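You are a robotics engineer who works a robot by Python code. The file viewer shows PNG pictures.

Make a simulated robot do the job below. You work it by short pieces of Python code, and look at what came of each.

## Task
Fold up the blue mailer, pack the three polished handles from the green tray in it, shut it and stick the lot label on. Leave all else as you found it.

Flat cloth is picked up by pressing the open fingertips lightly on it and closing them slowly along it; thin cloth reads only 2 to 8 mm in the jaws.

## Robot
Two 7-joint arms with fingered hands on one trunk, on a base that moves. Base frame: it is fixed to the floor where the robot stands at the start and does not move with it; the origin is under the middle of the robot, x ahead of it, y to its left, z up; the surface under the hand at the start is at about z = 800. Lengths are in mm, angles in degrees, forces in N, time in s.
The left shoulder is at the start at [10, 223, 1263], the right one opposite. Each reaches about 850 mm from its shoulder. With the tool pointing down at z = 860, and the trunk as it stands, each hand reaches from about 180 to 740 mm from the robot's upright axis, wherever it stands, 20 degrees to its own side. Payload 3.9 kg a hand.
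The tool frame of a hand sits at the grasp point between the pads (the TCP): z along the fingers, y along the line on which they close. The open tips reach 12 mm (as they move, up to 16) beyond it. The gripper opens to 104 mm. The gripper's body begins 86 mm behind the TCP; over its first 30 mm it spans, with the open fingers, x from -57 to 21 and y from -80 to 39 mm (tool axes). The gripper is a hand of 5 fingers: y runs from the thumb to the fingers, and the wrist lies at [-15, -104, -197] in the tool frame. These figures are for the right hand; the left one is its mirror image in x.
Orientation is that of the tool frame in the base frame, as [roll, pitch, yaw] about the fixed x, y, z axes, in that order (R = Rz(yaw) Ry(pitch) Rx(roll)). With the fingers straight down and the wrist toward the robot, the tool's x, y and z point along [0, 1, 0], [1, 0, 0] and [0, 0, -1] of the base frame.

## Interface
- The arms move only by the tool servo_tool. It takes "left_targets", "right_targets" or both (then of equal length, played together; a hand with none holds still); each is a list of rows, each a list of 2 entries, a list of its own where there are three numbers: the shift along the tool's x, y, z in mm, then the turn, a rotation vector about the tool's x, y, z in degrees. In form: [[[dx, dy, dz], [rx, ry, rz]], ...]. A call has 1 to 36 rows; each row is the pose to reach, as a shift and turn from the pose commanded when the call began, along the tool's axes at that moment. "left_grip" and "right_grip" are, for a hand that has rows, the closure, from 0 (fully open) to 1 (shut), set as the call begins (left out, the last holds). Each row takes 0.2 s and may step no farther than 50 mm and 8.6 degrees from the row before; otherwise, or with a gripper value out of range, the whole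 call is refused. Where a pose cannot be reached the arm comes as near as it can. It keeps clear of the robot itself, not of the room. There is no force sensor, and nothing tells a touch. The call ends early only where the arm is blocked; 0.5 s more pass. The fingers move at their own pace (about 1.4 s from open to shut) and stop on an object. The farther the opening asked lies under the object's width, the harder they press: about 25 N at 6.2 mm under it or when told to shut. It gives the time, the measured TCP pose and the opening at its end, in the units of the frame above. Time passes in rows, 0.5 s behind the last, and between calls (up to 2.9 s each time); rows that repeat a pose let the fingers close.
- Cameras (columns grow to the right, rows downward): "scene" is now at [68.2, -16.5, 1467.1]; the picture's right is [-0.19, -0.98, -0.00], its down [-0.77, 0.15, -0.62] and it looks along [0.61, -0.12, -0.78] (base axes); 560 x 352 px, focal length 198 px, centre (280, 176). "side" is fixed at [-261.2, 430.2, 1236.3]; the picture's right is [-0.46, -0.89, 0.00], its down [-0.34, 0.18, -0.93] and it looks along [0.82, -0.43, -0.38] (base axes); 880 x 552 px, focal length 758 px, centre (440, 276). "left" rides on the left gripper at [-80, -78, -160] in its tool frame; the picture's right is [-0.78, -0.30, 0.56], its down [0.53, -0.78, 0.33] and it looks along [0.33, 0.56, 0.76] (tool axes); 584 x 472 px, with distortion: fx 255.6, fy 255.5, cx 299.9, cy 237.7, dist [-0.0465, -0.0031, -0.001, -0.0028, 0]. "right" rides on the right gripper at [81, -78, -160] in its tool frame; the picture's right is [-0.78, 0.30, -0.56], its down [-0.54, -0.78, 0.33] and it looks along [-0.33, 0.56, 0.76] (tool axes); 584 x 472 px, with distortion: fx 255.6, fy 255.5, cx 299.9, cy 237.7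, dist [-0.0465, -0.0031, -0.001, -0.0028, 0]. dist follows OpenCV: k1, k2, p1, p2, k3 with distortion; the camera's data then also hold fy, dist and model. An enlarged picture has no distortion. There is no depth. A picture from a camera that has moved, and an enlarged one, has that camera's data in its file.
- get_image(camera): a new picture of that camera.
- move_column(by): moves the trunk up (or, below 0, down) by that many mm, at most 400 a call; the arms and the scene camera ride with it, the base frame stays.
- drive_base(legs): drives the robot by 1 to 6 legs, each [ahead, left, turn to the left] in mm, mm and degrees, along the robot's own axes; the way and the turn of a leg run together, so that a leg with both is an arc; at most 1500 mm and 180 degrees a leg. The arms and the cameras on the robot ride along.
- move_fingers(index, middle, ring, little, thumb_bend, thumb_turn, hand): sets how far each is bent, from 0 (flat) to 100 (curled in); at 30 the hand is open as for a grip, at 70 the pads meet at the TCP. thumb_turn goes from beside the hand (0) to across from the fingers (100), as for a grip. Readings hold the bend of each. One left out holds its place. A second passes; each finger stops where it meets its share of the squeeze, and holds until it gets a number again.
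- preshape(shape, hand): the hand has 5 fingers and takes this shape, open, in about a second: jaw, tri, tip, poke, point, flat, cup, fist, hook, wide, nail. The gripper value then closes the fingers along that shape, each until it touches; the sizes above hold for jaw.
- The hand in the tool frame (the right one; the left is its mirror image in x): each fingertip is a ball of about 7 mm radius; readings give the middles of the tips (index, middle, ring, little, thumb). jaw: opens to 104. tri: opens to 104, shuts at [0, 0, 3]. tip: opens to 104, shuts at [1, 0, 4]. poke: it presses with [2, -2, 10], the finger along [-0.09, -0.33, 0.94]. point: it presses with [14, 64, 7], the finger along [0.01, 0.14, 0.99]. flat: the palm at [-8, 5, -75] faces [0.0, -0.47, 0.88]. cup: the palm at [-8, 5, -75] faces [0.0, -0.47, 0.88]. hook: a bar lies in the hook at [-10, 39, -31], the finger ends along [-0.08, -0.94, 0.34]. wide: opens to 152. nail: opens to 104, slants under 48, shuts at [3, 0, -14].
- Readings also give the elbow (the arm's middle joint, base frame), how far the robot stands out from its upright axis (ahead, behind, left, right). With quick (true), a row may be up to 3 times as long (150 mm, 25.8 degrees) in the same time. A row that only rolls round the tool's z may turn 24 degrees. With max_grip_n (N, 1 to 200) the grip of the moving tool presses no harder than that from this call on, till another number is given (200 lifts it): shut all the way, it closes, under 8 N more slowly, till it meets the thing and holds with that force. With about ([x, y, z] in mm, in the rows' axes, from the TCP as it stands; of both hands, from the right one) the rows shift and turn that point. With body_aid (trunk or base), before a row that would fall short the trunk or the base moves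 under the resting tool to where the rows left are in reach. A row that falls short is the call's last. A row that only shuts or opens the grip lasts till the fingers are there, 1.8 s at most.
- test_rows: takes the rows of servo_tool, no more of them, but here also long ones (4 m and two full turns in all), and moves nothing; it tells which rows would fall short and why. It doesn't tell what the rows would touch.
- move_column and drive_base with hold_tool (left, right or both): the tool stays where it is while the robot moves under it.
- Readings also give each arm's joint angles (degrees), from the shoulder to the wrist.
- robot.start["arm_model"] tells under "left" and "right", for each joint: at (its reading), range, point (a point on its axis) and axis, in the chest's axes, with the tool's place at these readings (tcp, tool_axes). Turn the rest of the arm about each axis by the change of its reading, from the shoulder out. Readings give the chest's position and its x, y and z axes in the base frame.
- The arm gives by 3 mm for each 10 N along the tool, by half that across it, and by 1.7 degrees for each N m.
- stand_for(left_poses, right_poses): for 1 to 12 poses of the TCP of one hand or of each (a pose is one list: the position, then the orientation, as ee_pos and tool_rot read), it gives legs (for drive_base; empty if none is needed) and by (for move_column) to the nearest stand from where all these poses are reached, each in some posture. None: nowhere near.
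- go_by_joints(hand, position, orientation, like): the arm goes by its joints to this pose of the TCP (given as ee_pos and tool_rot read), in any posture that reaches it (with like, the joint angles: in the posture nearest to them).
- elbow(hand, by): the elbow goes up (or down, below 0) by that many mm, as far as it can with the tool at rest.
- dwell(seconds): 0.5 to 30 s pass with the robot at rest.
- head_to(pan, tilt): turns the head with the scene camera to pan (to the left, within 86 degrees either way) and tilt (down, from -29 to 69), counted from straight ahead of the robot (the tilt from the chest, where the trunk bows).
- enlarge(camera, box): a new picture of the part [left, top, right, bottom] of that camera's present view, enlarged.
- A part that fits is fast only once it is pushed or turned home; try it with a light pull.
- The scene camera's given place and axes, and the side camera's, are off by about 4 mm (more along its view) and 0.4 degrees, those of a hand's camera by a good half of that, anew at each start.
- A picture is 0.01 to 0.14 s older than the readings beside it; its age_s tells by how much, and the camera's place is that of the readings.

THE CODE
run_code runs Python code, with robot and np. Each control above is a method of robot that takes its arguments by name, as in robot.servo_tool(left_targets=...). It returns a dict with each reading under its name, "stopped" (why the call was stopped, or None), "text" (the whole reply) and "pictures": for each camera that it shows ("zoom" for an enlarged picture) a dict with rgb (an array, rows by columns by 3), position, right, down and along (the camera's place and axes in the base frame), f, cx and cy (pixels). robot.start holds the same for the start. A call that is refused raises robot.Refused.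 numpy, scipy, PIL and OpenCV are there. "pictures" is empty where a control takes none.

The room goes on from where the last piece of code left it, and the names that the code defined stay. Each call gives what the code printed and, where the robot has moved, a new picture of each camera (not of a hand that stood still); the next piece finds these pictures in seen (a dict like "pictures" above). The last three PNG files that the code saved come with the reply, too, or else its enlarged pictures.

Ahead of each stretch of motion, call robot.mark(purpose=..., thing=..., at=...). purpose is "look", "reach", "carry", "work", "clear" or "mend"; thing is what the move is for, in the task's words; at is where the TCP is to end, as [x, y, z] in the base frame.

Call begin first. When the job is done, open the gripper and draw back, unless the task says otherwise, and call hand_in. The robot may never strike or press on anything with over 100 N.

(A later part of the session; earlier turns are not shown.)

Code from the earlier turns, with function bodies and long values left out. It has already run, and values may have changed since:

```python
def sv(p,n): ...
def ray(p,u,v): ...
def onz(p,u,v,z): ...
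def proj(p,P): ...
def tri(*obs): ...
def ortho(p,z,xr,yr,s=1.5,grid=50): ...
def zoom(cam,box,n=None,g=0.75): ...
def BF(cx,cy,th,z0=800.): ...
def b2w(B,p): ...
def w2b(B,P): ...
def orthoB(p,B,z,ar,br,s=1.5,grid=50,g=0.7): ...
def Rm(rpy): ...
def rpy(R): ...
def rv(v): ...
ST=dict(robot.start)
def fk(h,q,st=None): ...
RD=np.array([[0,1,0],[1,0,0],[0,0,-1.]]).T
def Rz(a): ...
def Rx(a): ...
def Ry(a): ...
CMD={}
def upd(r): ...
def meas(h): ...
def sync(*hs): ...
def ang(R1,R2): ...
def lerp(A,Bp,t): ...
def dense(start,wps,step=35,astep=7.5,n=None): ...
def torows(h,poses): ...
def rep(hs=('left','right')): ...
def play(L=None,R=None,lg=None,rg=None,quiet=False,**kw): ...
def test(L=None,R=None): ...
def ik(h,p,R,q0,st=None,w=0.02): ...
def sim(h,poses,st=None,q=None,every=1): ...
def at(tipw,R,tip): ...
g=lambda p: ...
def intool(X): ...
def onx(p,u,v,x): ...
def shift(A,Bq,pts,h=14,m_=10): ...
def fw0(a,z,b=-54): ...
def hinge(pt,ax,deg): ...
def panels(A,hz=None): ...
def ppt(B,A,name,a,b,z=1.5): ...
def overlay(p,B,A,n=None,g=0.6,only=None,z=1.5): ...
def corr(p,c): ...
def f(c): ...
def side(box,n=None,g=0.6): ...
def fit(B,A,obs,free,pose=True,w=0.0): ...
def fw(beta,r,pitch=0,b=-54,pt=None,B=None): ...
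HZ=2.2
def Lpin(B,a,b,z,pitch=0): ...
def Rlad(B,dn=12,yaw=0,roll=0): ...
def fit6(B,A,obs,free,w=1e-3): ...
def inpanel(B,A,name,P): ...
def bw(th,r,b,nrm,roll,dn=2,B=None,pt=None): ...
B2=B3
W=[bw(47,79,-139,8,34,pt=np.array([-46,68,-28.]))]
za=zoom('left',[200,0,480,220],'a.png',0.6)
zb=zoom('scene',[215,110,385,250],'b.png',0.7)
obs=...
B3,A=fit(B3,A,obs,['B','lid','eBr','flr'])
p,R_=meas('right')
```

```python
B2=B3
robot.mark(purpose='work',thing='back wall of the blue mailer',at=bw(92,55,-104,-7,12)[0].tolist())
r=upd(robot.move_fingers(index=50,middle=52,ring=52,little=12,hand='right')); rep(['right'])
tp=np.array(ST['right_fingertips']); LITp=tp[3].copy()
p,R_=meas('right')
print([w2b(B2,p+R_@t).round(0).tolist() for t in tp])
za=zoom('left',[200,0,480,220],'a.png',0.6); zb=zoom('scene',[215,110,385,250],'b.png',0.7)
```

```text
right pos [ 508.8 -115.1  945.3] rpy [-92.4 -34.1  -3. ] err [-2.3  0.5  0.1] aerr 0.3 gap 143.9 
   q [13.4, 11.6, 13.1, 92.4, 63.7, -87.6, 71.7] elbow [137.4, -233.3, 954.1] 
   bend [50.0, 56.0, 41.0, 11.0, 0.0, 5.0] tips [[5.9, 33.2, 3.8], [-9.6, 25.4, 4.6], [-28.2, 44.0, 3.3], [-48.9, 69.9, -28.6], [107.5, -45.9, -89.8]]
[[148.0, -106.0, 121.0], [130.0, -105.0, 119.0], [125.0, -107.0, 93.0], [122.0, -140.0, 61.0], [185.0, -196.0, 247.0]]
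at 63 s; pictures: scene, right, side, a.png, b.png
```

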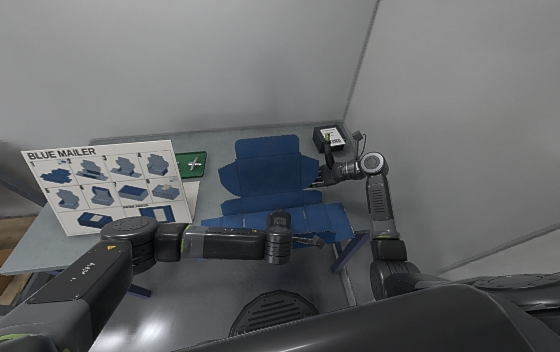

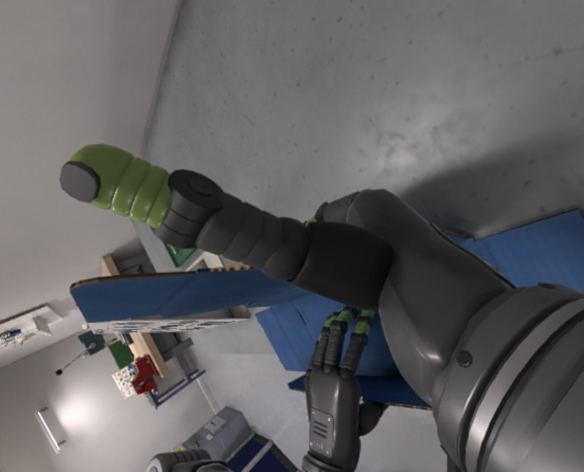

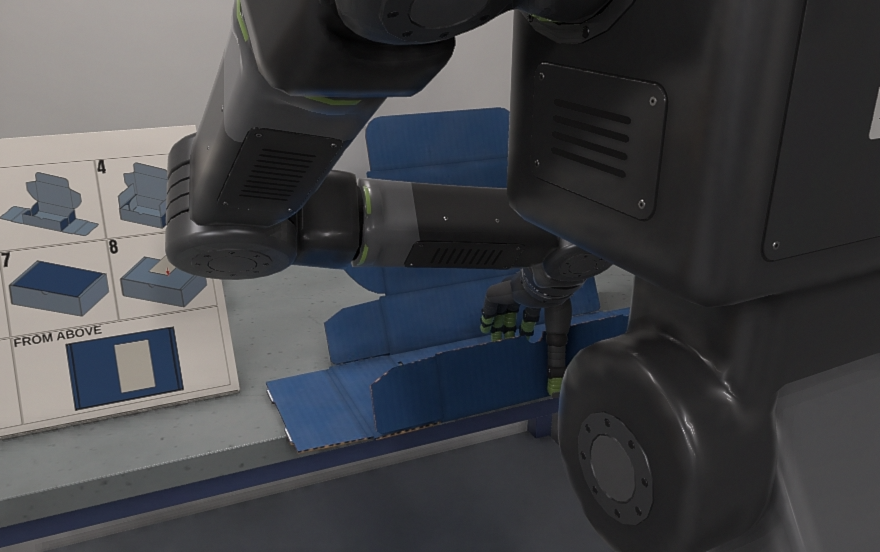

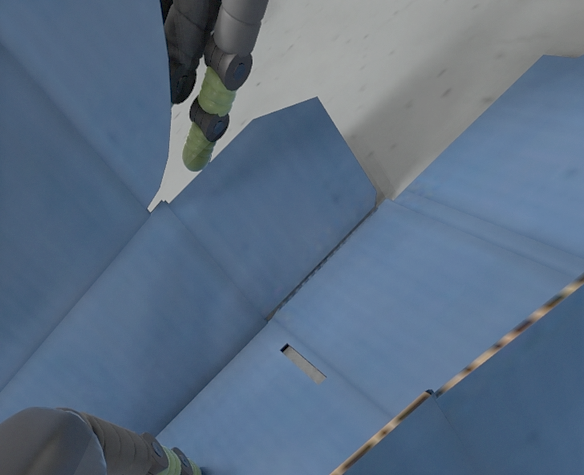

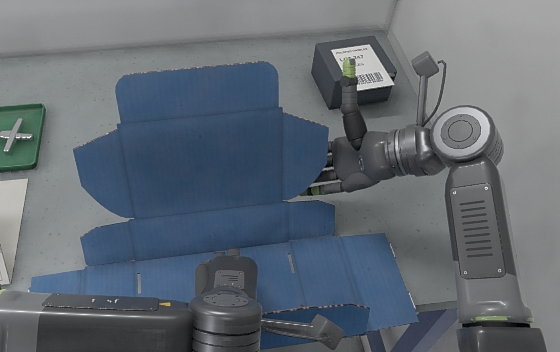

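```python
def Rl2(B,rho,yaw,dn): return B['R']@Rz(yaw)@B['R'].T@Rlad(B,dn=dn,roll=rho)
def bw2(th,r,b,nrm,rho,yaw,dn,B=None):
    B=B or B2; t=np.radians(th)
    a=76.5+r*np.cos(t)-(nrm-HZ)*np.sin(t); z=HZ+r*np.sin(t)+(nrm-HZ)*np.cos(t)
    return at(b2w(B,[a,b,z]),Rl2(B,rho,yaw,dn),LITp)
MCP=np.array([(13,28,-85),(-9,30,-88),(-26,27,-88),(-42,22,-89.)])
def show(pose,th):
    p,R_=pose; A_={'B':th}
    pts={'idx':tp[0],'mid':tp[1],'ring':tp[2],'lit':tp[3],'lit30':tp[3]+(MCP[3]-tp[3])*0.35,'lit60':tp[3]+(MCP[3]-tp[3])*0.65,'mcpL':MCP[3],'heel':np.array([-50,-25,-105.]),'mcpI':MCP[0]}
    print(th,{k:(inpanel(B2,A_,'B',p+R_@v)-[76.5,0,0]).round(0).astype(int).tolist() for k,v in pts.items()})
show(CMD['right'],64)
specs=[(66,72,-138,-20,32,15,-4),(73,58,-131,-15,26,18,-4),(84,54,-116,-10,18,18,-2),(97,54,-100,-7,10,15,2),(118,54,-92,-7,8,10,6),(140,54,-88,-7,8,6,8)]
W=[bw2(*s) for s in specs]
for w,s in zip(W,specs): show(w,s[0])
sim('right',W); test(R=dense(CMD['right'],W))
```

```text
64 {'idx': [139, -106, -12], 'mid': [129, -105, 3], 'ring': [104, -107, -4], 'lit': [73, -139, -15], 'lit30': [84, -160, -1], 'lit60': [94, -178, 11], 'mcpL': [104, -198, 25], 'heel': [121, -212, 70], 'mcpI': [149, -194, -8]}
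66 {'idx': [136, -103, -11], 'mid': [127, -107, 4], 'ring': [102, -108, -1], 'lit': [72, -138, -20], 'lit30': [85, -161, -14], 'lit60': [96, -181, -9], 'mcpL': [109, -204, -3], 'heel': [130, -231, 34], 'mcpI': [150, -187, -36]}
73 {'idx': [121, -93, -18], 'mid': [116, -98, -2], 'ring': [90, -101, -2], 'lit': [58, -131, -15], 'lit30': [73, -154, -13], 'lit60': [86, -173, -12], 'mcpL': [101, -195, -10], 'heel': [131, -222, 20], 'mcpI': [133, -175, -50]}
84 {'idx': [110, -74, -33], 'mid': [111, -79, -16], 'ring': [86, -83, -8], 'lit': [54, -116, -10], 'lit30': [70, -137, -12], 'lit60': [84, -156, -15], 'mcpL': [101, -177, -17], 'heel': [140, -201, 3], 'mcpI': [117, -157, -66]}
97 {'idx': [94, -55, -50], 'mid': [101, -58, -34], 'ring': [81, -64, -17], 'lit': [54, -100, -7], 'lit30': [71, -120, -14], 'lit60': [85, -137, -20], 'mcpL': [102, -157, -26], 'heel': [149, -175, -20], 'mcpI': [100, -139, -79]}
118 {'idx': [70, -48, -64], 'mid': [82, -49, -52], 'ring': [71, -55, -29], 'lit': [54, -92, -7], 'lit30': [69, -111, -19], 'lit60': [82, -127, -29], 'mcpL': [98, -146, -40], 'heel': [145, -160, -51], 'mcpI': [74, -133, -89]}
140 {'idx': [44, -46, -66], 'mid': [60, -46, -60], 'ring': [59, -51, -34], 'lit': [54, -88, -7], 'lit30': [65, -107, -23], 'lit60': [75, -122, -37], 'mcpL': [87, -141, -53], 'heel': [127, -152, -80], 'mcpI': [45, -132, -89]}
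0 tcp [ 508. -121.  946.] q [  26.   15.   10.   70.   72. -101.   57.] e 0.0 0.0 elb [ 200. -253.  989.] wr [ 491. -333. 1014.]
1 tcp [ 500. -111.  939.] q [  27.   15.    8.   68.   71. -104.   61.] e 0.0 0.0 elb [ 207. -252.  993.] wr [ 501. -322. 1013.]
2 tcp [496. -90. 937.] q [  27.   14.    5.   71.   68. -106.   71.] e 0.0 0.0 elb [ 208. -243.  991.] wr [ 505. -295. 1025.]
3 tcp [493. -67. 933.] q [  26.   12.    3.   77.   63. -106.   83.] e 0.0 0.0 elb [ 204. -232.  985.] wr [ 500. -263. 1040.]
4 tcp [480. -55. 927.] q [  21.   10.    3.   87.   59. -105.   91.] e 0.0 0.0 elb [ 178. -224.  970.] wr [ 470. -243. 1048.]
5 tcp [464. -51. 915.] q [  16.    9.    3.   94.   56. -102.   95.] e 0.0 0.0 elb [ 150. -218.  958.] wr [ 441. -233. 1043.]
every row is in reach
right fingertips at the last pose, as now bent (base frame): [[473.0, -51.0, 884.0], [456.0, -51.0, 883.0], [437.0, -55.0, 885.0], [425.0, -91.0, 844.0], [564.0, -127.0, 988.0]]
at 65 s; pictures: scene, side
```

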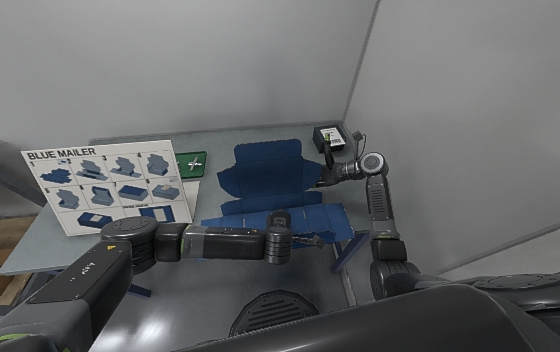

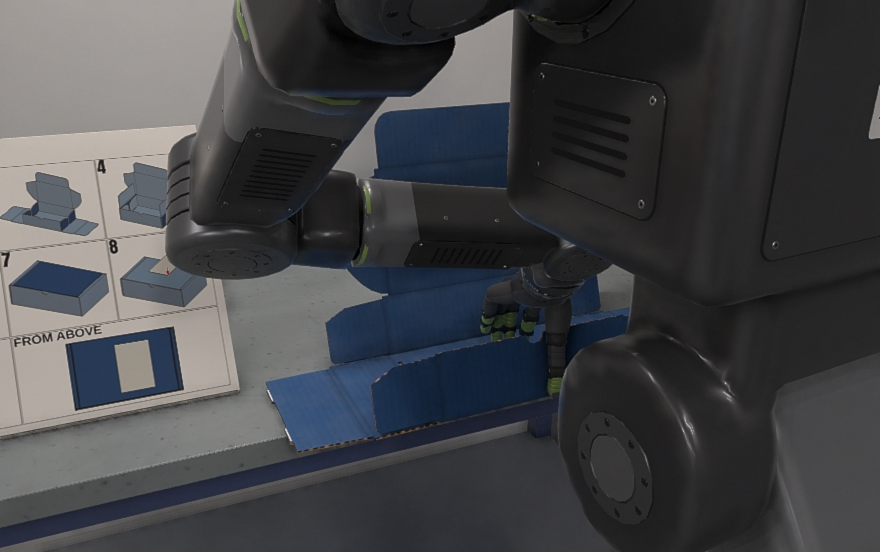

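```python
R=dense(CMD['right'],W[:4],step=9,astep=5)
robot.mark(purpose='work',thing='back wall of the blue mailer',at=R[-1][0].tolist())
play(R=R); rep(['left'])
za=zoom('left',[160,0,480,240],'a.png',0.6); zb=zoom('scene',[205,110,385,260],'b.png',0.7)
```

```text
right pos [493.3 -70.4 933.5] rpy [-92.8 -10.4  12.6] err [-0.  -3.6  0.3] aerr 1.0 gap 143.9 
   q [26.2, 15.8, -2.2, 78.3, 68.1, -102.8, 84.5] elbow [200.9, -251.1, 989.9] 
   bend [50.0, 52.0, 58.0, 6.0, 0.0, 5.0] tips [[5.9, 33.2, 3.8], [-12.0, 30.9, 3.5], [-29.4, 23.2, 0.6], [-54.1, 72.7, -31.2], [107.5, -45.9, -89.8]]
left pos [366.2 -20.6 813.1] rpy [178.7  -0.2  76.6] err [0.8 3.7 5.6] aerr 1.4 gap 94.5 
   q [52.9, 8.9, -102.9, 102.6, 10.9, -82.7, 92.6] elbow [303.8, 312.1, 1062.0] 
   bend [30.0, 32.0, 30.0, 30.0, 38.0, 97.0] tips [[-6.5, 57.9, 3.0], [11.1, 57.4, 4.2], [27.5, 60.2, -0.3], [42.8, 56.5, -19.0], [-0.7, -58.0, 0.5]]
at 68 s; pictures: scene, right, side, a.png, b.png
```

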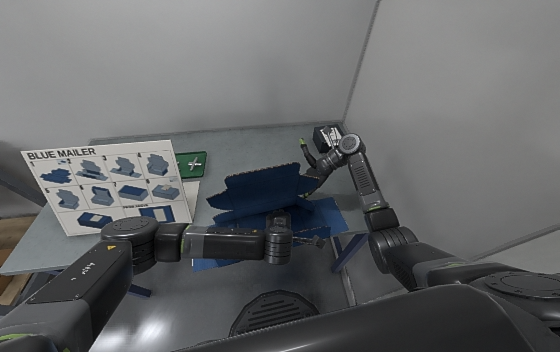

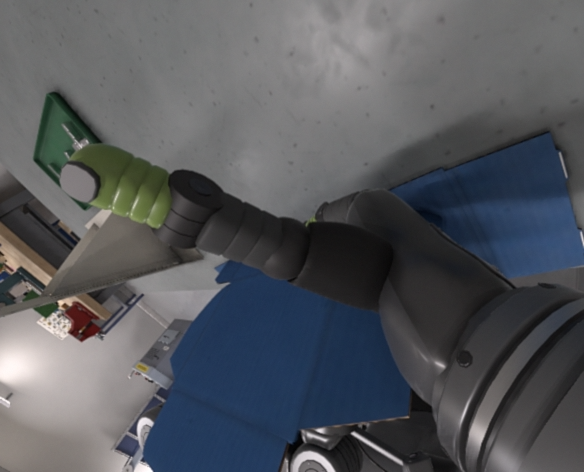

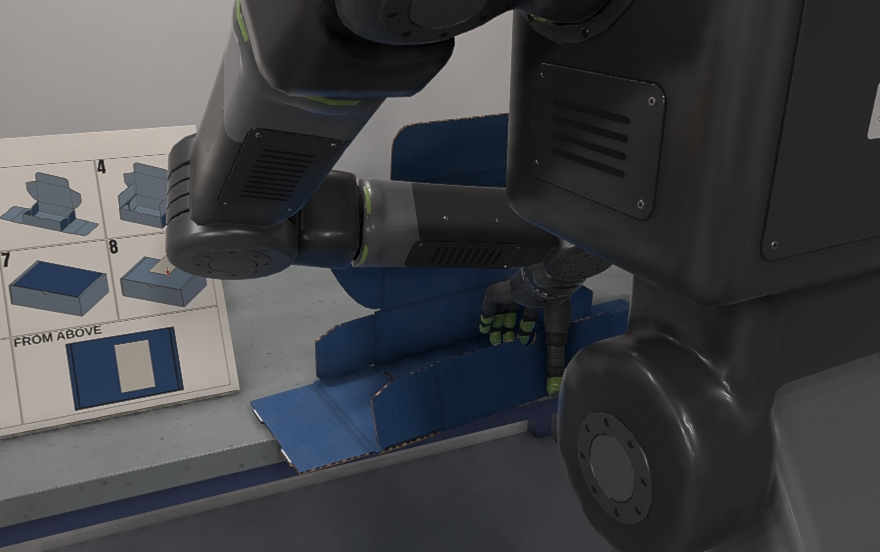

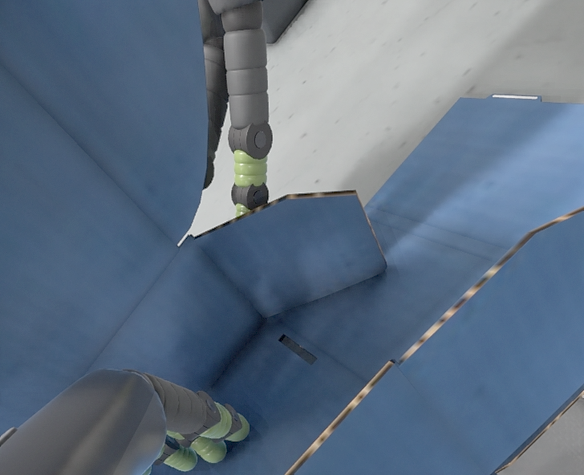

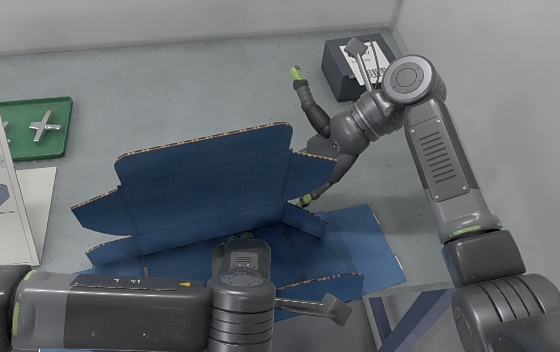

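```python
zc=side([235,260,600,490],'c.png')
zr_=zoom('right',[380,110,584,290],'b.png',0.6)
obs=[(za,'base',(56,-111.5,3),(281,338)),(za,'base',(24,-111.5,3),(314,361)),(za,'B',(149,-107,3),(178,246)),(za,'eBr',(129,-187,3),(356,193)),(za,'eBr',(142,-162,3),(286,198)),(za,'Ir',(71,-264.5,3),(460,98)),(za,'F',(-148,-114.5,1.5),(393,361)),
(zb,'Ir',(71,-264.5,3),(368,204)),(zb,'Ir',(-71,-264.5,3),(406,282)),(zb,'flr',(269,-168.5,3),(337,158)),(zb,'fll',(269,168.5,3),(71,207)),(zb,'eBl',(129,187,3),(85,254)),(zb,'B',(149,107,3),(134,235)),
(side([0,0,880,552]),'Il',(71,264.5,3),(251,403)),(side([0,0,880,552]),'Il',(-71,264.5,3),(298,471)),(side([0,0,880,552]),'B',(149,107,3),(384,308))]
B3,A=fit(B3,{'F':89,'B':90,'eBr':35},obs,['F','B','lid','eBr','flr'])
Bt,At=fit6(B3,A,obs,['F','B','lid','eBr','flr'])
p,R_=meas('right')
for t in ST['right_fingertips']: print(w2b(B3,p+R_@np.array(t)).round(1),inpanel(B3,A,'B',p+R_@np.array(t)).round(1))
p,R_=meas('left')
for t in ST['left_fingertips']: print(w2b(B3,p+R_@np.array(t)).round(1))
overlay(za,B3,A,'a.png');
```

```text
B [391.7  17. ] 3.71 {'F': 103.8, 'B': 95.1, 'eBr': 38.9, 'lid': 1.5, 'flr': 10.5} res mm [-0.1, 0.1, 0.4, 1.2, 0.3, 1.6, 0.2, -0.0, 0.9, -0.0, -1.1, 2.0, -0.3, 0.6, -0.5, 0.2, 1.9, -0.7, 0.1, -0.0, 0.2, -0.0, 1.2, -1.7, 7.6, -0.8, -2.0, -0.3, 0.7, 2.8, -4.1, 2.4]
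B [389.2  17.5 803.3] 3.89 pitch/roll [0.3 0.2] {'F': 103.4, 'B': 95.4, 'eBr': 40.1, 'lid': 0.9, 'flr': 11.2} res mm [-1.0, 0.2, -0.2, 1.3, -1.3, 0.9, 0.3, 0.1, 0.4, -0.3, -0.8, 0.3, -0.0, 0.0, -0.2, 0.6, 3.1, -0.3, 0.7, -0.1, -1.2, -0.0, -0.5, -0.2, 6.6, 0.4, -2.2, -1.7, 1.1, 0.9, -3.5, 0.8]
[107.1 -89.8 101.8] [173.  -89.8 -37. ]
[ 89.3 -92.8 100.8] [173.6 -92.8 -19.2]
[ 71.4 -98.1 105.4] [179.7 -98.1  -1.8]
[  61.2 -134.3   53.8] [ 129.3 -134.3   12.9]
[ 204.8 -165.2  202.3] [ 264.5 -165.2 -143.2]
[ 25.6 -59.1  11.4]
[ 30.3 -42.1  10.2]
[ 37.7 -27.3  14.9]
[ 38.3 -11.5  33.5]
[-83.5 -19.5  11.3]
at 71 s; pictures: c.png, b.png, a.png
```

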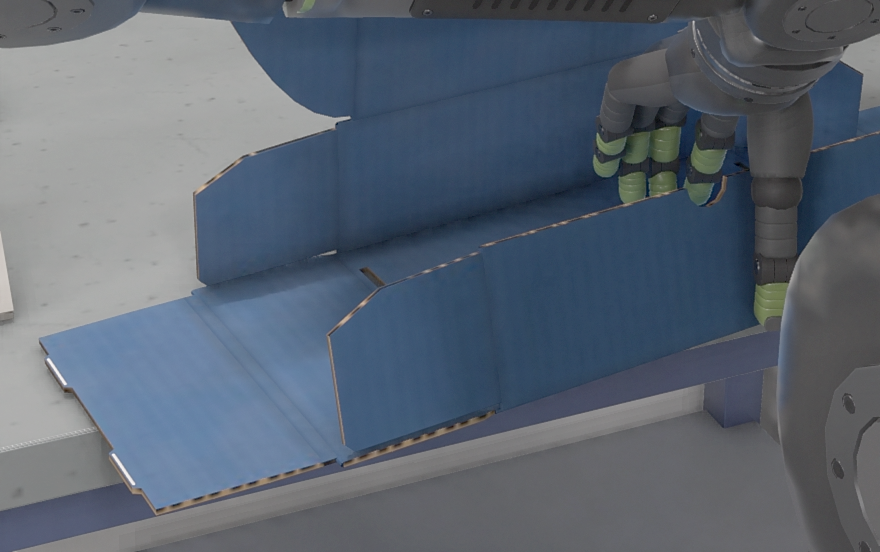

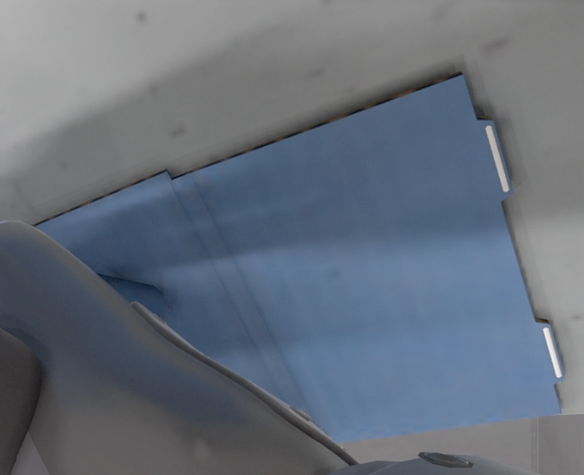

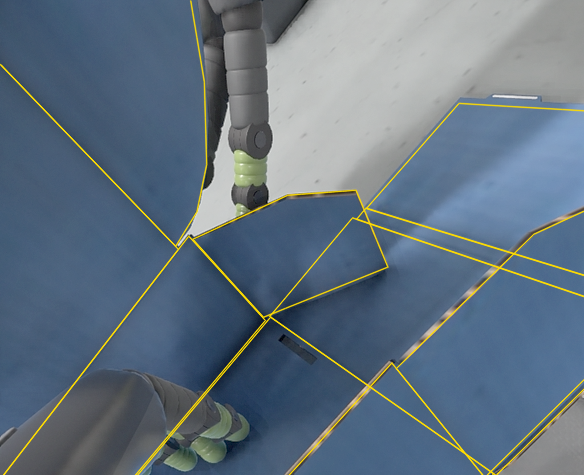

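```python
B2=B3
tp=np.array(ST['right_fingertips']); tp[3]=[-49,69.5,-28]; tp[2]=[-28.5,28,0.5]; LITp=tp[3].copy()
show(meas('right'),95)
specs=[(80,56,-136,-18,12,14,0),(68,56,-128,-19,14,18,0),(68,56,-80,-19,14,18,0),(80,55,-72,-12,8,16,2),(97,55,-72,-7,6,12,4),(118,55,-72,-7,8,8,6),(141,55,-72,-7,10,4,8)]
W=[bw2(*s) for s in specs]
for w,s in zip(W,specs): show(w,s[0])
sim('right',W); test(R=dense(CMD['right'],W))
print(w2b(B2,CMD['left'][0]),rpy(CMD['left'][1]))
```

```text
95 {'idx': [97, -90, -37], 'mid': [97, -93, -19], 'ring': [99, -98, -3], 'lit': [56, -130, 9], 'lit30': [74, -151, 5], 'lit60': [89, -168, 1], 'mcpL': [106, -189, -3], 'heel': [153, -205, 8], 'mcpI': [105, -176, -57]}
80 {'idx': [109, -94, -46], 'mid': [104, -99, -30], 'ring': [101, -106, -14], 'lit': [56, -136, -18], 'lit30': [73, -157, -19], 'lit60': [88, -175, -20], 'mcpL': [105, -196, -21], 'heel': [147, -216, -1], 'mcpI': [120, -179, -72]}
68 {'idx': [113, -84, -31], 'mid': [105, -90, -16], 'ring': [98, -98, -3], 'lit': [56, -128, -19], 'lit30': [73, -149, -17], 'lit60': [88, -167, -16], 'mcpL': [106, -187, -14], 'heel': [141, -209, 14], 'mcpI': [132, -167, -59]}
68 {'idx': [113, -36, -31], 'mid': [105, -42, -16], 'ring': [98, -50, -3], 'lit': [56, -80, -19], 'lit30': [73, -101, -17], 'lit60': [88, -119, -16], 'mcpL': [106, -139, -14], 'heel': [141, -161, 14], 'mcpI': [132, -119, -59]}
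80 {'idx': [103, -27, -42], 'mid': [100, -32, -25], 'ring': [98, -39, -10], 'lit': [55, -72, -12], 'lit30': [73, -92, -15], 'lit60': [89, -109, -17], 'mcpL': [107, -129, -19], 'heel': [151, -147, -2], 'mcpI': [118, -110, -70]}
97 {'idx': [89, -28, -54], 'mid': [92, -32, -37], 'ring': [95, -38, -21], 'lit': [55, -72, -7], 'lit30': [73, -92, -14], 'lit60': [88, -108, -20], 'mcpL': [105, -128, -27], 'heel': [153, -143, -22], 'mcpI': [98, -113, -80]}
118 {'idx': [70, -30, -65], 'mid': [78, -33, -49], 'ring': [86, -38, -35], 'lit': [55, -72, -7], 'lit30': [71, -91, -18], 'lit60': [84, -108, -28], 'mcpL': [99, -127, -39], 'heel': [147, -140, -49], 'mcpI': [75, -116, -87]}
141 {'idx': [45, -32, -67], 'mid': [58, -33, -55], 'ring': [71, -37, -45], 'lit': [55, -72, -7], 'lit30': [67, -91, -22], 'lit60': [77, -107, -36], 'mcpL': [89, -126, -51], 'heel': [131, -136, -77], 'mcpI': [49, -119, -88]}
0 tcp [530. -75. 932.] q [  38.   15.   -5.   57.   69. -103.   71.] e 0.0 0.0 elb [ 253. -246. 1025.] wr [ 555. -274. 1031.]
1 tcp [535. -66. 925.] q [  41.   14.   -7.   50.   68. -103.   65.] e 0.0 0.0 elb [ 269. -239. 1037.] wr [ 571. -264. 1023.]
2 tcp [532. -18. 925.] q [  40.   10.   -8.   54.   67. -100.   69.] e 0.0 0.0 elb [ 265. -216. 1027.] wr [ 568. -216. 1023.]
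3 tcp [523.  -7. 929.] q [  38.    9.   -9.   61.   65. -102.   79.] e 0.0 0.0 elb [ 257. -212. 1019.] wr [ 559. -199. 1037.]
4 tcp [506.  -7. 930.] q [  32.   10.   -8.   71.   63. -103.   88.] e 0.0 0.0 elb [ 232. -216. 1000.] wr [ 531. -197. 1046.]
5 tcp [486.  -9. 927.] q [  25.   10.   -6.   83.   61. -101.   92.] e 0.0 0.0 elb [ 198. -220.  979.] wr [ 492. -197. 1049.]
6 tcp [467. -10. 916.] q [ 18.  10.  -6.  92.  58. -97.  95.] e 0.0 0.0 elb [ 163. -221.  963.] wr [ 454. -195. 1043.]
every row is in reach
right fingertips at the last pose, as now bent (base frame): [[477.0, -9.0, 885.0], [460.0, -11.0, 884.0], [442.0, -16.0, 890.0], [430.0, -54.0, 843.0], [571.0, -79.0, 993.0]]
[-28.96294988 -39.46354811   7.5       ] [180.    0.   76.1]
at 73 s; pictures: scene, side
```

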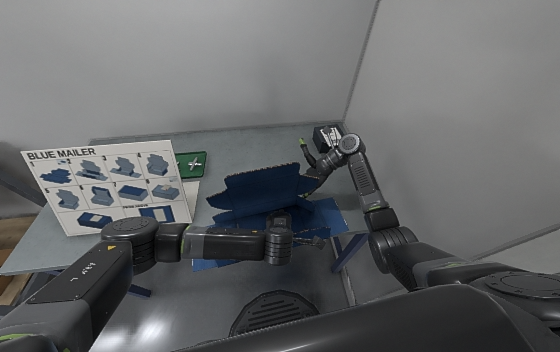

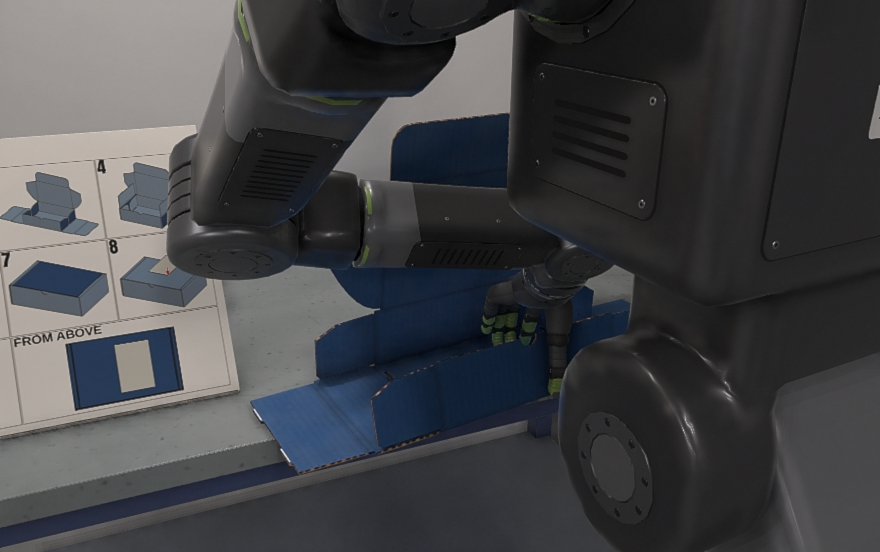

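```python
specs=[(82,56,-136,-16,10,15,0),(70,56,-128,-15,6,20,0),(70,56,-76,-15,6,20,0),(80,55,-72,-10,5,17,2),(97,55,-72,-7,6,12,4),(118,55,-72,-7,8,8,6),(141,55,-72,-7,10,4,8)]
W=[bw2(*s) for s in specs]
R=dense(CMD['right'],W[:2],n=4)+dense(W[1],W[2:3],n=4)
Lg=(b2w(B2,[-42,-36,6]),B2['R']@Rz(-9)@RD)
L=[CMD['left']]*3+dense(CMD['left'],[Lg],n=5)
robot.mark(purpose='mend',thing='back wall of the blue mailer',at=R[-1][0].tolist())
play(L[:3],R[:3],quiet=True); play(L[3:],R[3:],lg=0.22)
za=zoom('left',[160,0,480,240],'a.png',0.6); zb=zoom('scene',[205,110,385,260],'b.png',0.7)
```

```text
left pos [351.6 -22.9 813.1] rpy [178.6   0.3  84.6] err [-0.5 -1.2  7.1] aerr 1.4 gap 56.6 
   q [49.5, 6.7, -101.8, 102.4, 8.8, -90.0, 98.3] elbow [292.9, 300.8, 1048.4] 
   bend [43.0, 45.0, 46.0, 46.0, 53.0, 100.0] tips [[-6.2, 42.5, 4.4], [9.7, 40.2, 2.7], [27.0, 39.0, 0.2], [42.6, 40.9, -11.6], [0.4, -27.9, 1.2]]
right pos [533.  -11.  922.1] rpy [-90.2  -6.2  23.9] err [-1.9 -1.7 -1.1] aerr 0.3 gap 143.9 
   q [45.6, 12.4, -21.7, 47.0, 76.0, -99.1, 73.6] elbow [286.7, -225.8, 1051.6] 
   bend [50.0, 52.0, 58.0, 14.0, 0.0, 5.0] tips [[5.9, 33.2, 3.8], [-12.0, 30.9, 3.5], [-29.7, 23.5, 0.1], [-55.9, 66.0, -26.2], [107.5, -45.9, -89.8]]
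at 76 s; pictures: scene, right, left, side, a.png, b.png
```

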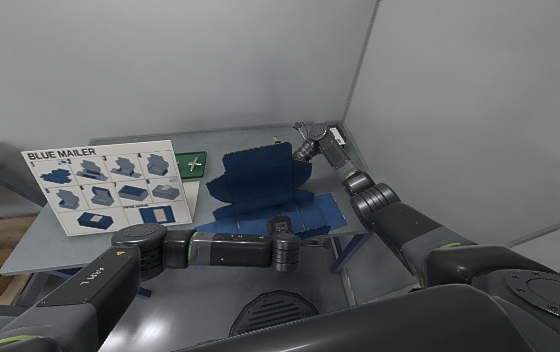

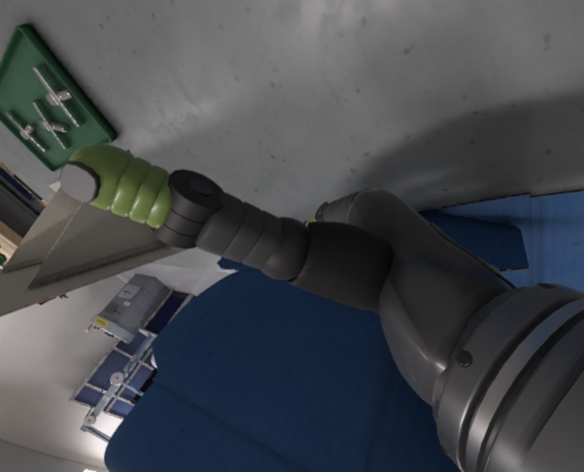

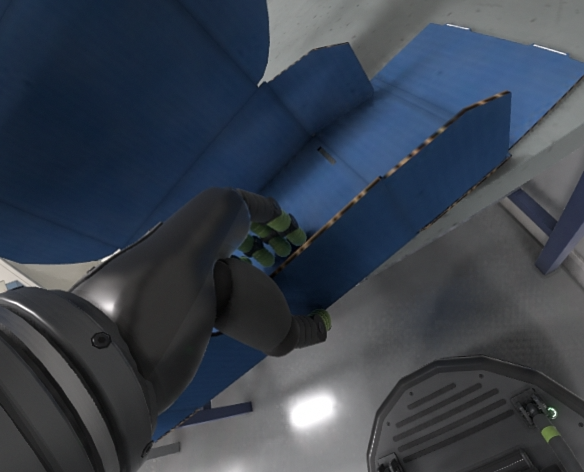

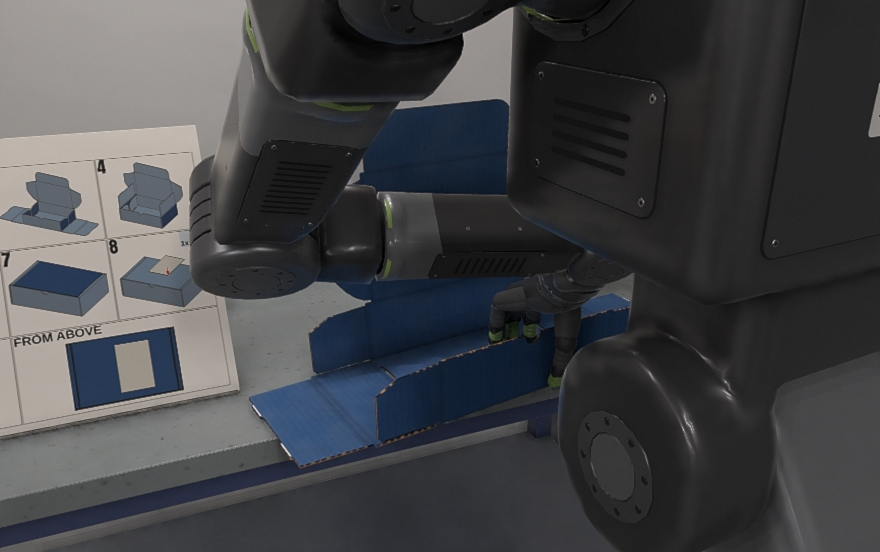

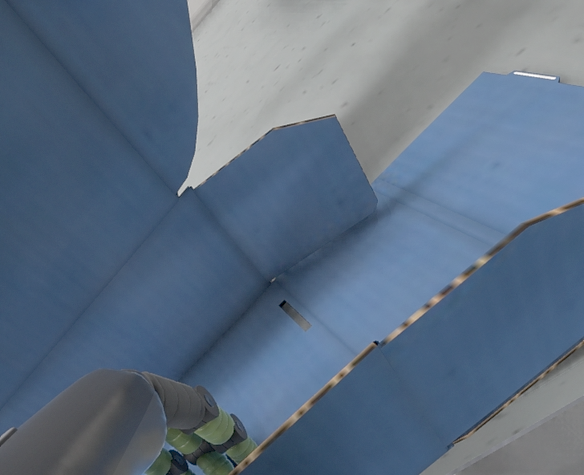

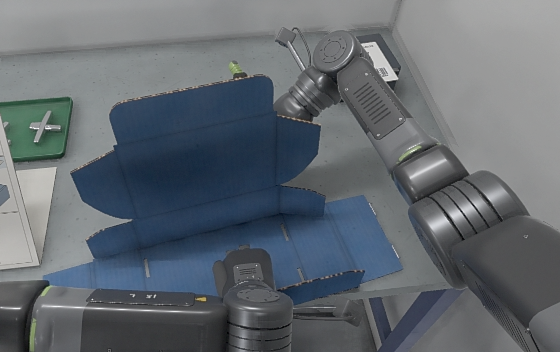

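```python
sd=side([0,0,880,552])
obs=[(za,'base',(56,-111.5,3),(282,302)),(za,'base',(24,-111.5,3),(308,329)),(za,'B',(149,-107,3),(178,195)),(za,'eBr',(129,-187,3),(335,116)),(za,'eBr',(142,-162,3),(274,129)),(za,'Ir',(71,-264.5,3),(483,72)),(za,'F',(-148,-114.5,1.5),(377,342)),
(zb,'Ir',(71,-264.5,3),(363,195)),(zb,'Ir',(-71,-264.5,3),(402,269)),(zb,'flr',(269,-168.5,3),(320,126)),(zb,'fll',(269,168.5,3),(70,173)),(zb,'eBl',(129,187,3),(86,238)),(zb,'B',(149,107,3),(134,219)),
(sd,'Il',(71,264.5,3),(249,398)),(sd,'Il',(-71,264.5,3),(299,465)),(sd,'B',(149,107,3),(373,299))]
B3,A=fit(B3,{'F':89,'B':70,'eBr':15},obs,['F','B','lid','eBr','flr'])
r=robot.get_image(camera='left'); print({k:v for k,v in r.items() if k not in('pictures',)})
p,R_=meas('right')
for t in ST['right_fingertips']: print(w2b(B3,p+R_@np.array(t)).round(1),inpanel(B3,A,'B',p+R_@np.array(t)).round(1))
p,R_=meas('left')
for t in ST['left_fingertips']: print(w2b(B3,p+R_@np.array(t)).round(1))
```

```text
B [407.3  14.4] 4.58 {'F': 92.8, 'B': 84.0, 'eBr': 22.4, 'lid': -0.3, 'flr': 12.1} res mm [-1.6, 0.7, -0.7, 0.3, -1.4, 1.7, -0.7, 0.1, -1.3, 0.5, -2.6, 2.5, -1.0, 1.3, 2.0, -0.3, 2.8, 0.6, 3.9, -0.9, 2.2, -1.1, 1.1, 2.0, 6.8, -1.1, -0.9, -0.8, -0.1, 0.7, -2.0, 2.3]
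{'stopped': None, 'text': 'taken', 'taken': ''}
[130.9 -28.8  89.7] [169.2 -28.8 -42.9]
[114.  -35.   90.1] [167.8 -35.  -26. ]
[ 97.8 -44.3  95.5] [171.5 -44.3  -9.3]
[ 86.3 -76.3  50.5] [125.6 -76.3  -2.5]
[249.  -86.2 179.7] [ 270.9  -86.2 -151. ]
[-17.7 -46.2   9.8]
[-17.2 -30.2  11.3]
[-15.4 -12.9  13.7]
[-11.1   2.2  25.5]
[-85.9 -27.5  11.2]
at 76 s; pictures: 164_zoom.png
```

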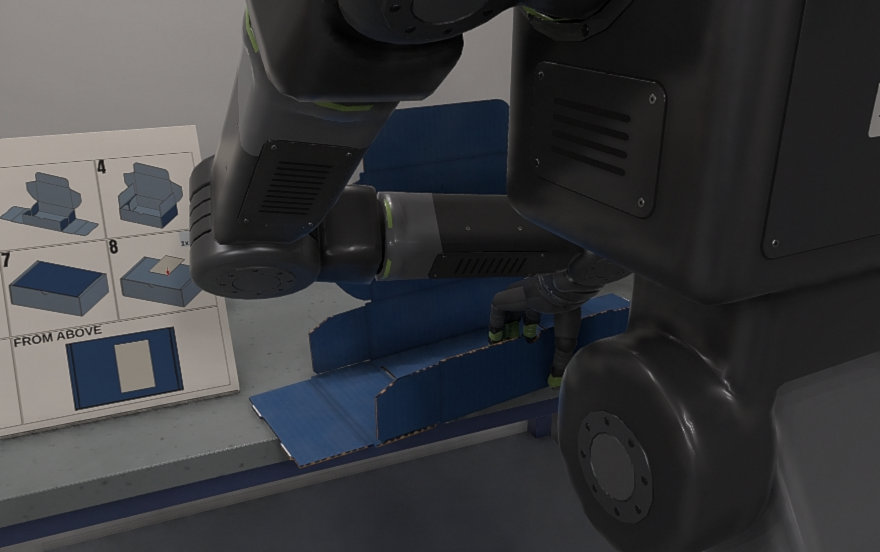

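```python
B2=B3
LITp=np.array([-52,68,-27.])
specs=[(92,51,-77,-6,6,17,1),(108,52,-77,-6,7,13,3),(124,53,-77,-6,9,9,5)]
W=[bw2(*s) for s in specs]
print(W[0][0]-CMD['right'][0])
R=dense(CMD['right'],W,step=7,astep=4)
robot.mark(purpose='work',thing='back wall of the blue mailer',at=R[-1][0].tolist())
play(R=R); rep(['left'])
za=zoom('left',[160,0,480,240],'a.png',0.5); zc=side([235,180,600,480],'c.png')
```

```text
[-7.62395727 -3.77628862  2.8579367 ]
right pos [502.  -16.1 928.7] rpy [-95.8 -10.8  14.5] err [2.8 0.4 5.3] aerr 2.1 gap 143.9 
   q [30.0, 18.6, -17.7, 77.8, 72.6, -92.2, 89.7] elbow [220.5, -259.9, 1005.0] 
   bend [50.0, 52.0, 58.0, 16.0, 0.0, 5.0] tips [[5.9, 33.2, 3.8], [-12.0, 30.9, 3.5], [-29.7, 23.5, 0.1], [-44.9, 66.7, -25.6], [107.5, -45.9, -89.8]]
left pos [351.2 -23.6 814.8] rpy [178.6   0.6  84.4] err [-0.9 -1.9  8.8] aerr 1.6 gap 57.1 
   q [49.7, 6.9, -101.6, 102.9, 8.8, -90.1, 98.4] elbow [291.0, 303.0, 1044.7] 
   bend [45.0, 46.0, 49.0, 49.0, 51.0, 100.0] tips [[-6.2, 38.9, 3.7], [10.6, 38.5, 2.8], [26.7, 35.3, 0.2], [42.3, 37.0, -12.2], [1.1, -31.4, 3.1]]
at 78 s; pictures: scene, right, side, a.png, c.png
```

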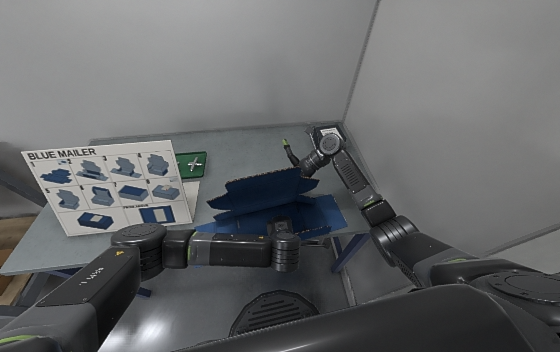

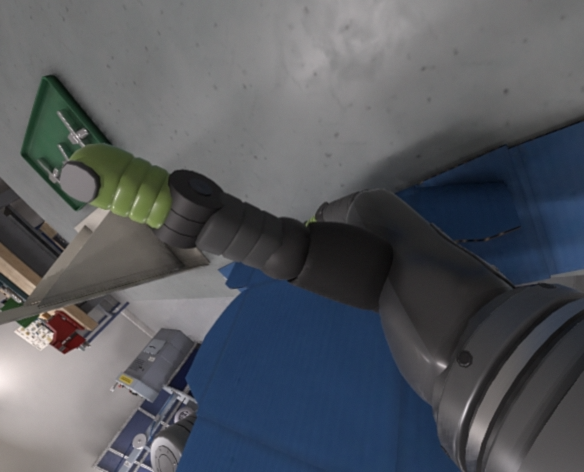

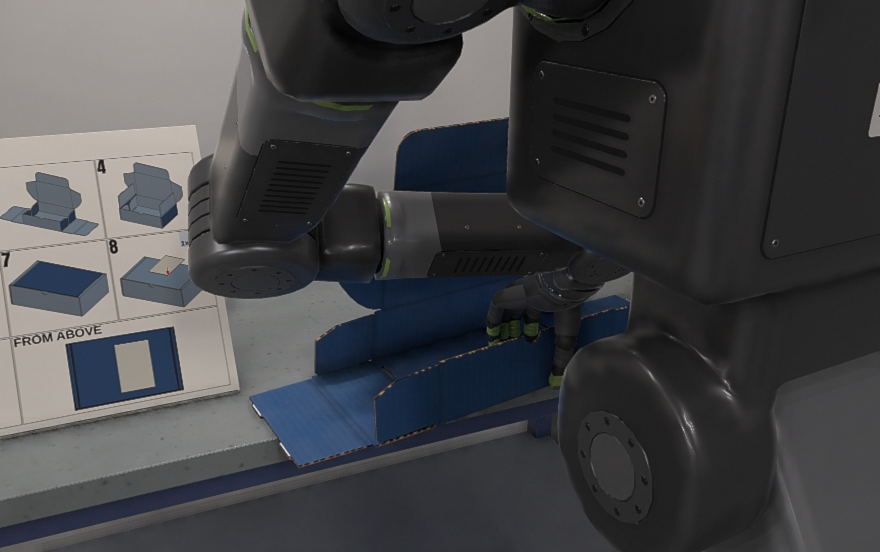

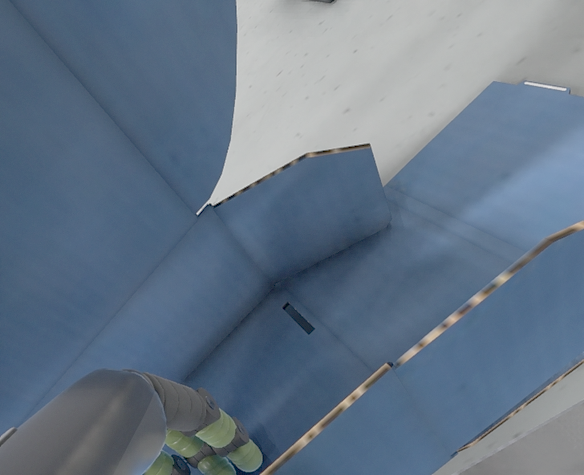

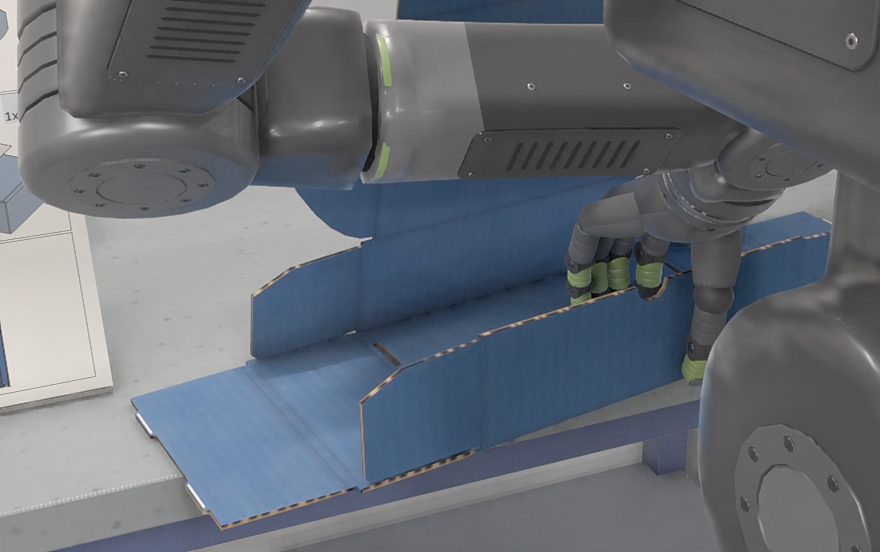

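```python
obs=[(za,'base',(56,-111.5,3),(286,304)),(za,'base',(24,-111.5,3),(312,332)),(za,'B',(149,-107,3),(198,215)),(za,'eBr',(129,-187,3),(370,146)),(za,'eBr',(142,-162,3),(306,155)),(za,'Ir',(71,-264.5,3),(493,82)),(za,'F',(-148,-114.5,1.5),(390,364)),
(zc,'Il',(71,264.5,3),(131,400)),(zc,'Il',(-71,264.5,3),(222,526)),(zc,'B',(149,107,3),(372,238)),(zc,'eBl',(129,187,3),(252,295)),(zc,'base',(56,111.5,3),(376,345)),(zc,'F',(-148,114.5,1.5),(481,334))]
B3,A=fit(B3,{'F':92,'B':97,'eBr':20},obs,['F','B','eBr'])
specs=[(100,53,-77,-8,7,14,2),(80,54,-78,-10,2,18,0),(58,54,-92,-11,-6,22,0)]
W=[bw2(*s) for s in specs]
for w,s in zip(W,specs): show(w,max(s[0],62))
R=dense(CMD['right'],W,step=10,astep=5); test(R=R)
robot.mark(purpose='mend',thing='right back ear of the blue mailer',at=R[-1][0].tolist())
play(R=R); rep(['left'])
za=zoom('left',[160,0,480,240],'a.png',0.5); zc=side([235,180,600,480],'c.png')
```

```text
B [405.1  14.1] 4.29 {'F': 90.7, 'B': 99.4, 'eBr': 22.6} res mm [1.3, 2.0, 2.1, 1.2, 1.5, 0.3, 0.1, -0.3, 1.2, 0.1, -2.1, 0.2, 1.8, -1.1, -0.7, 0.1, 0.1, 0.4, -0.4, -1.5, -1.0, -1.1, -1.2, -0.9, -0.2, -1.0]
100 {'idx': [85, -33, -58], 'mid': [88, -38, -41], 'ring': [92, -44, -26], 'lit': [51, -77, -11], 'lit30': [68, -97, -19], 'lit60': [82, -115, -26], 'mcpL': [98, -135, -35], 'heel': [145, -152, -33], 'mcpI': [89, -118, -87]}
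80 {'idx': [98, -31, -47], 'mid': [97, -37, -30], 'ring': [96, -45, -15], 'lit': [53, -78, -13], 'lit30': [71, -98, -19], 'lit60': [86, -115, -23], 'mcpL': [104, -134, -29], 'heel': [150, -153, -16], 'mcpI': [109, -114, -80]}
62 {'idx': [99, -41, -41], 'mid': [95, -47, -25], 'ring': [93, -56, -11], 'lit': [53, -92, -18], 'lit30': [73, -110, -21], 'lit60': [90, -126, -23], 'mcpL': [110, -144, -26], 'heel': [153, -160, -7], 'mcpI': [122, -120, -75]}
right hand would fall short: row 8, 9 (row 8: the arm is stretched; short by 8.0 mm and 2.0 degrees; the last pose is in reach with the trunk moved by -200.0 mm; with body_aid the robot looks for a place from which the rows are in reach)
right fingertips at the last pose, as now bent (base frame): [[569.0, -13.0, 870.0], [555.0, -20.0, 874.0], [541.0, -31.0, 883.0], [534.0, -64.0, 842.0], [709.0, -48.0, 938.0]]
right pos [556.  -14.1 913.2] rpy [-90.3   1.8  24.5] err [-15.1   3.4  10. ] aerr 4.7 gap 143.9 
   q [63.8, 4.7, -25.6, 8.2, 72.1, -98.5, 60.5] elbow [346.1, -179.5, 1136.6] 
   bend [50.0, 52.0, 58.0, 15.0, 0.0, 5.0] tips [[5.9, 33.2, 3.8], [-12.0, 30.9, 3.5], [-29.7, 23.5, 0.1], [-56.7, 65.4, -26.0], [107.5, -45.9, -89.8]]
left pos [351.4 -21.3 813.6] rpy [178.8   0.3  84.6] err [-0.7  0.4  7.6] aerr 1.2 gap 57.6 
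   q [49.6, 6.8, -101.6, 102.5, 9.1, -89.9, 98.2] elbow [292.9, 302.0, 1049.1] 
   bend [45.0, 46.0, 49.0, 49.0, 51.0, 100.0] tips [[-5.9, 40.5, 3.3], [9.8, 38.8, 3.4], [26.7, 35.3, 0.2], [42.3, 37.0, -12.2], [-0.7, -31.2, 3.3]]
at 80 s; pictures: scene, right, side, a.png, c.png
```

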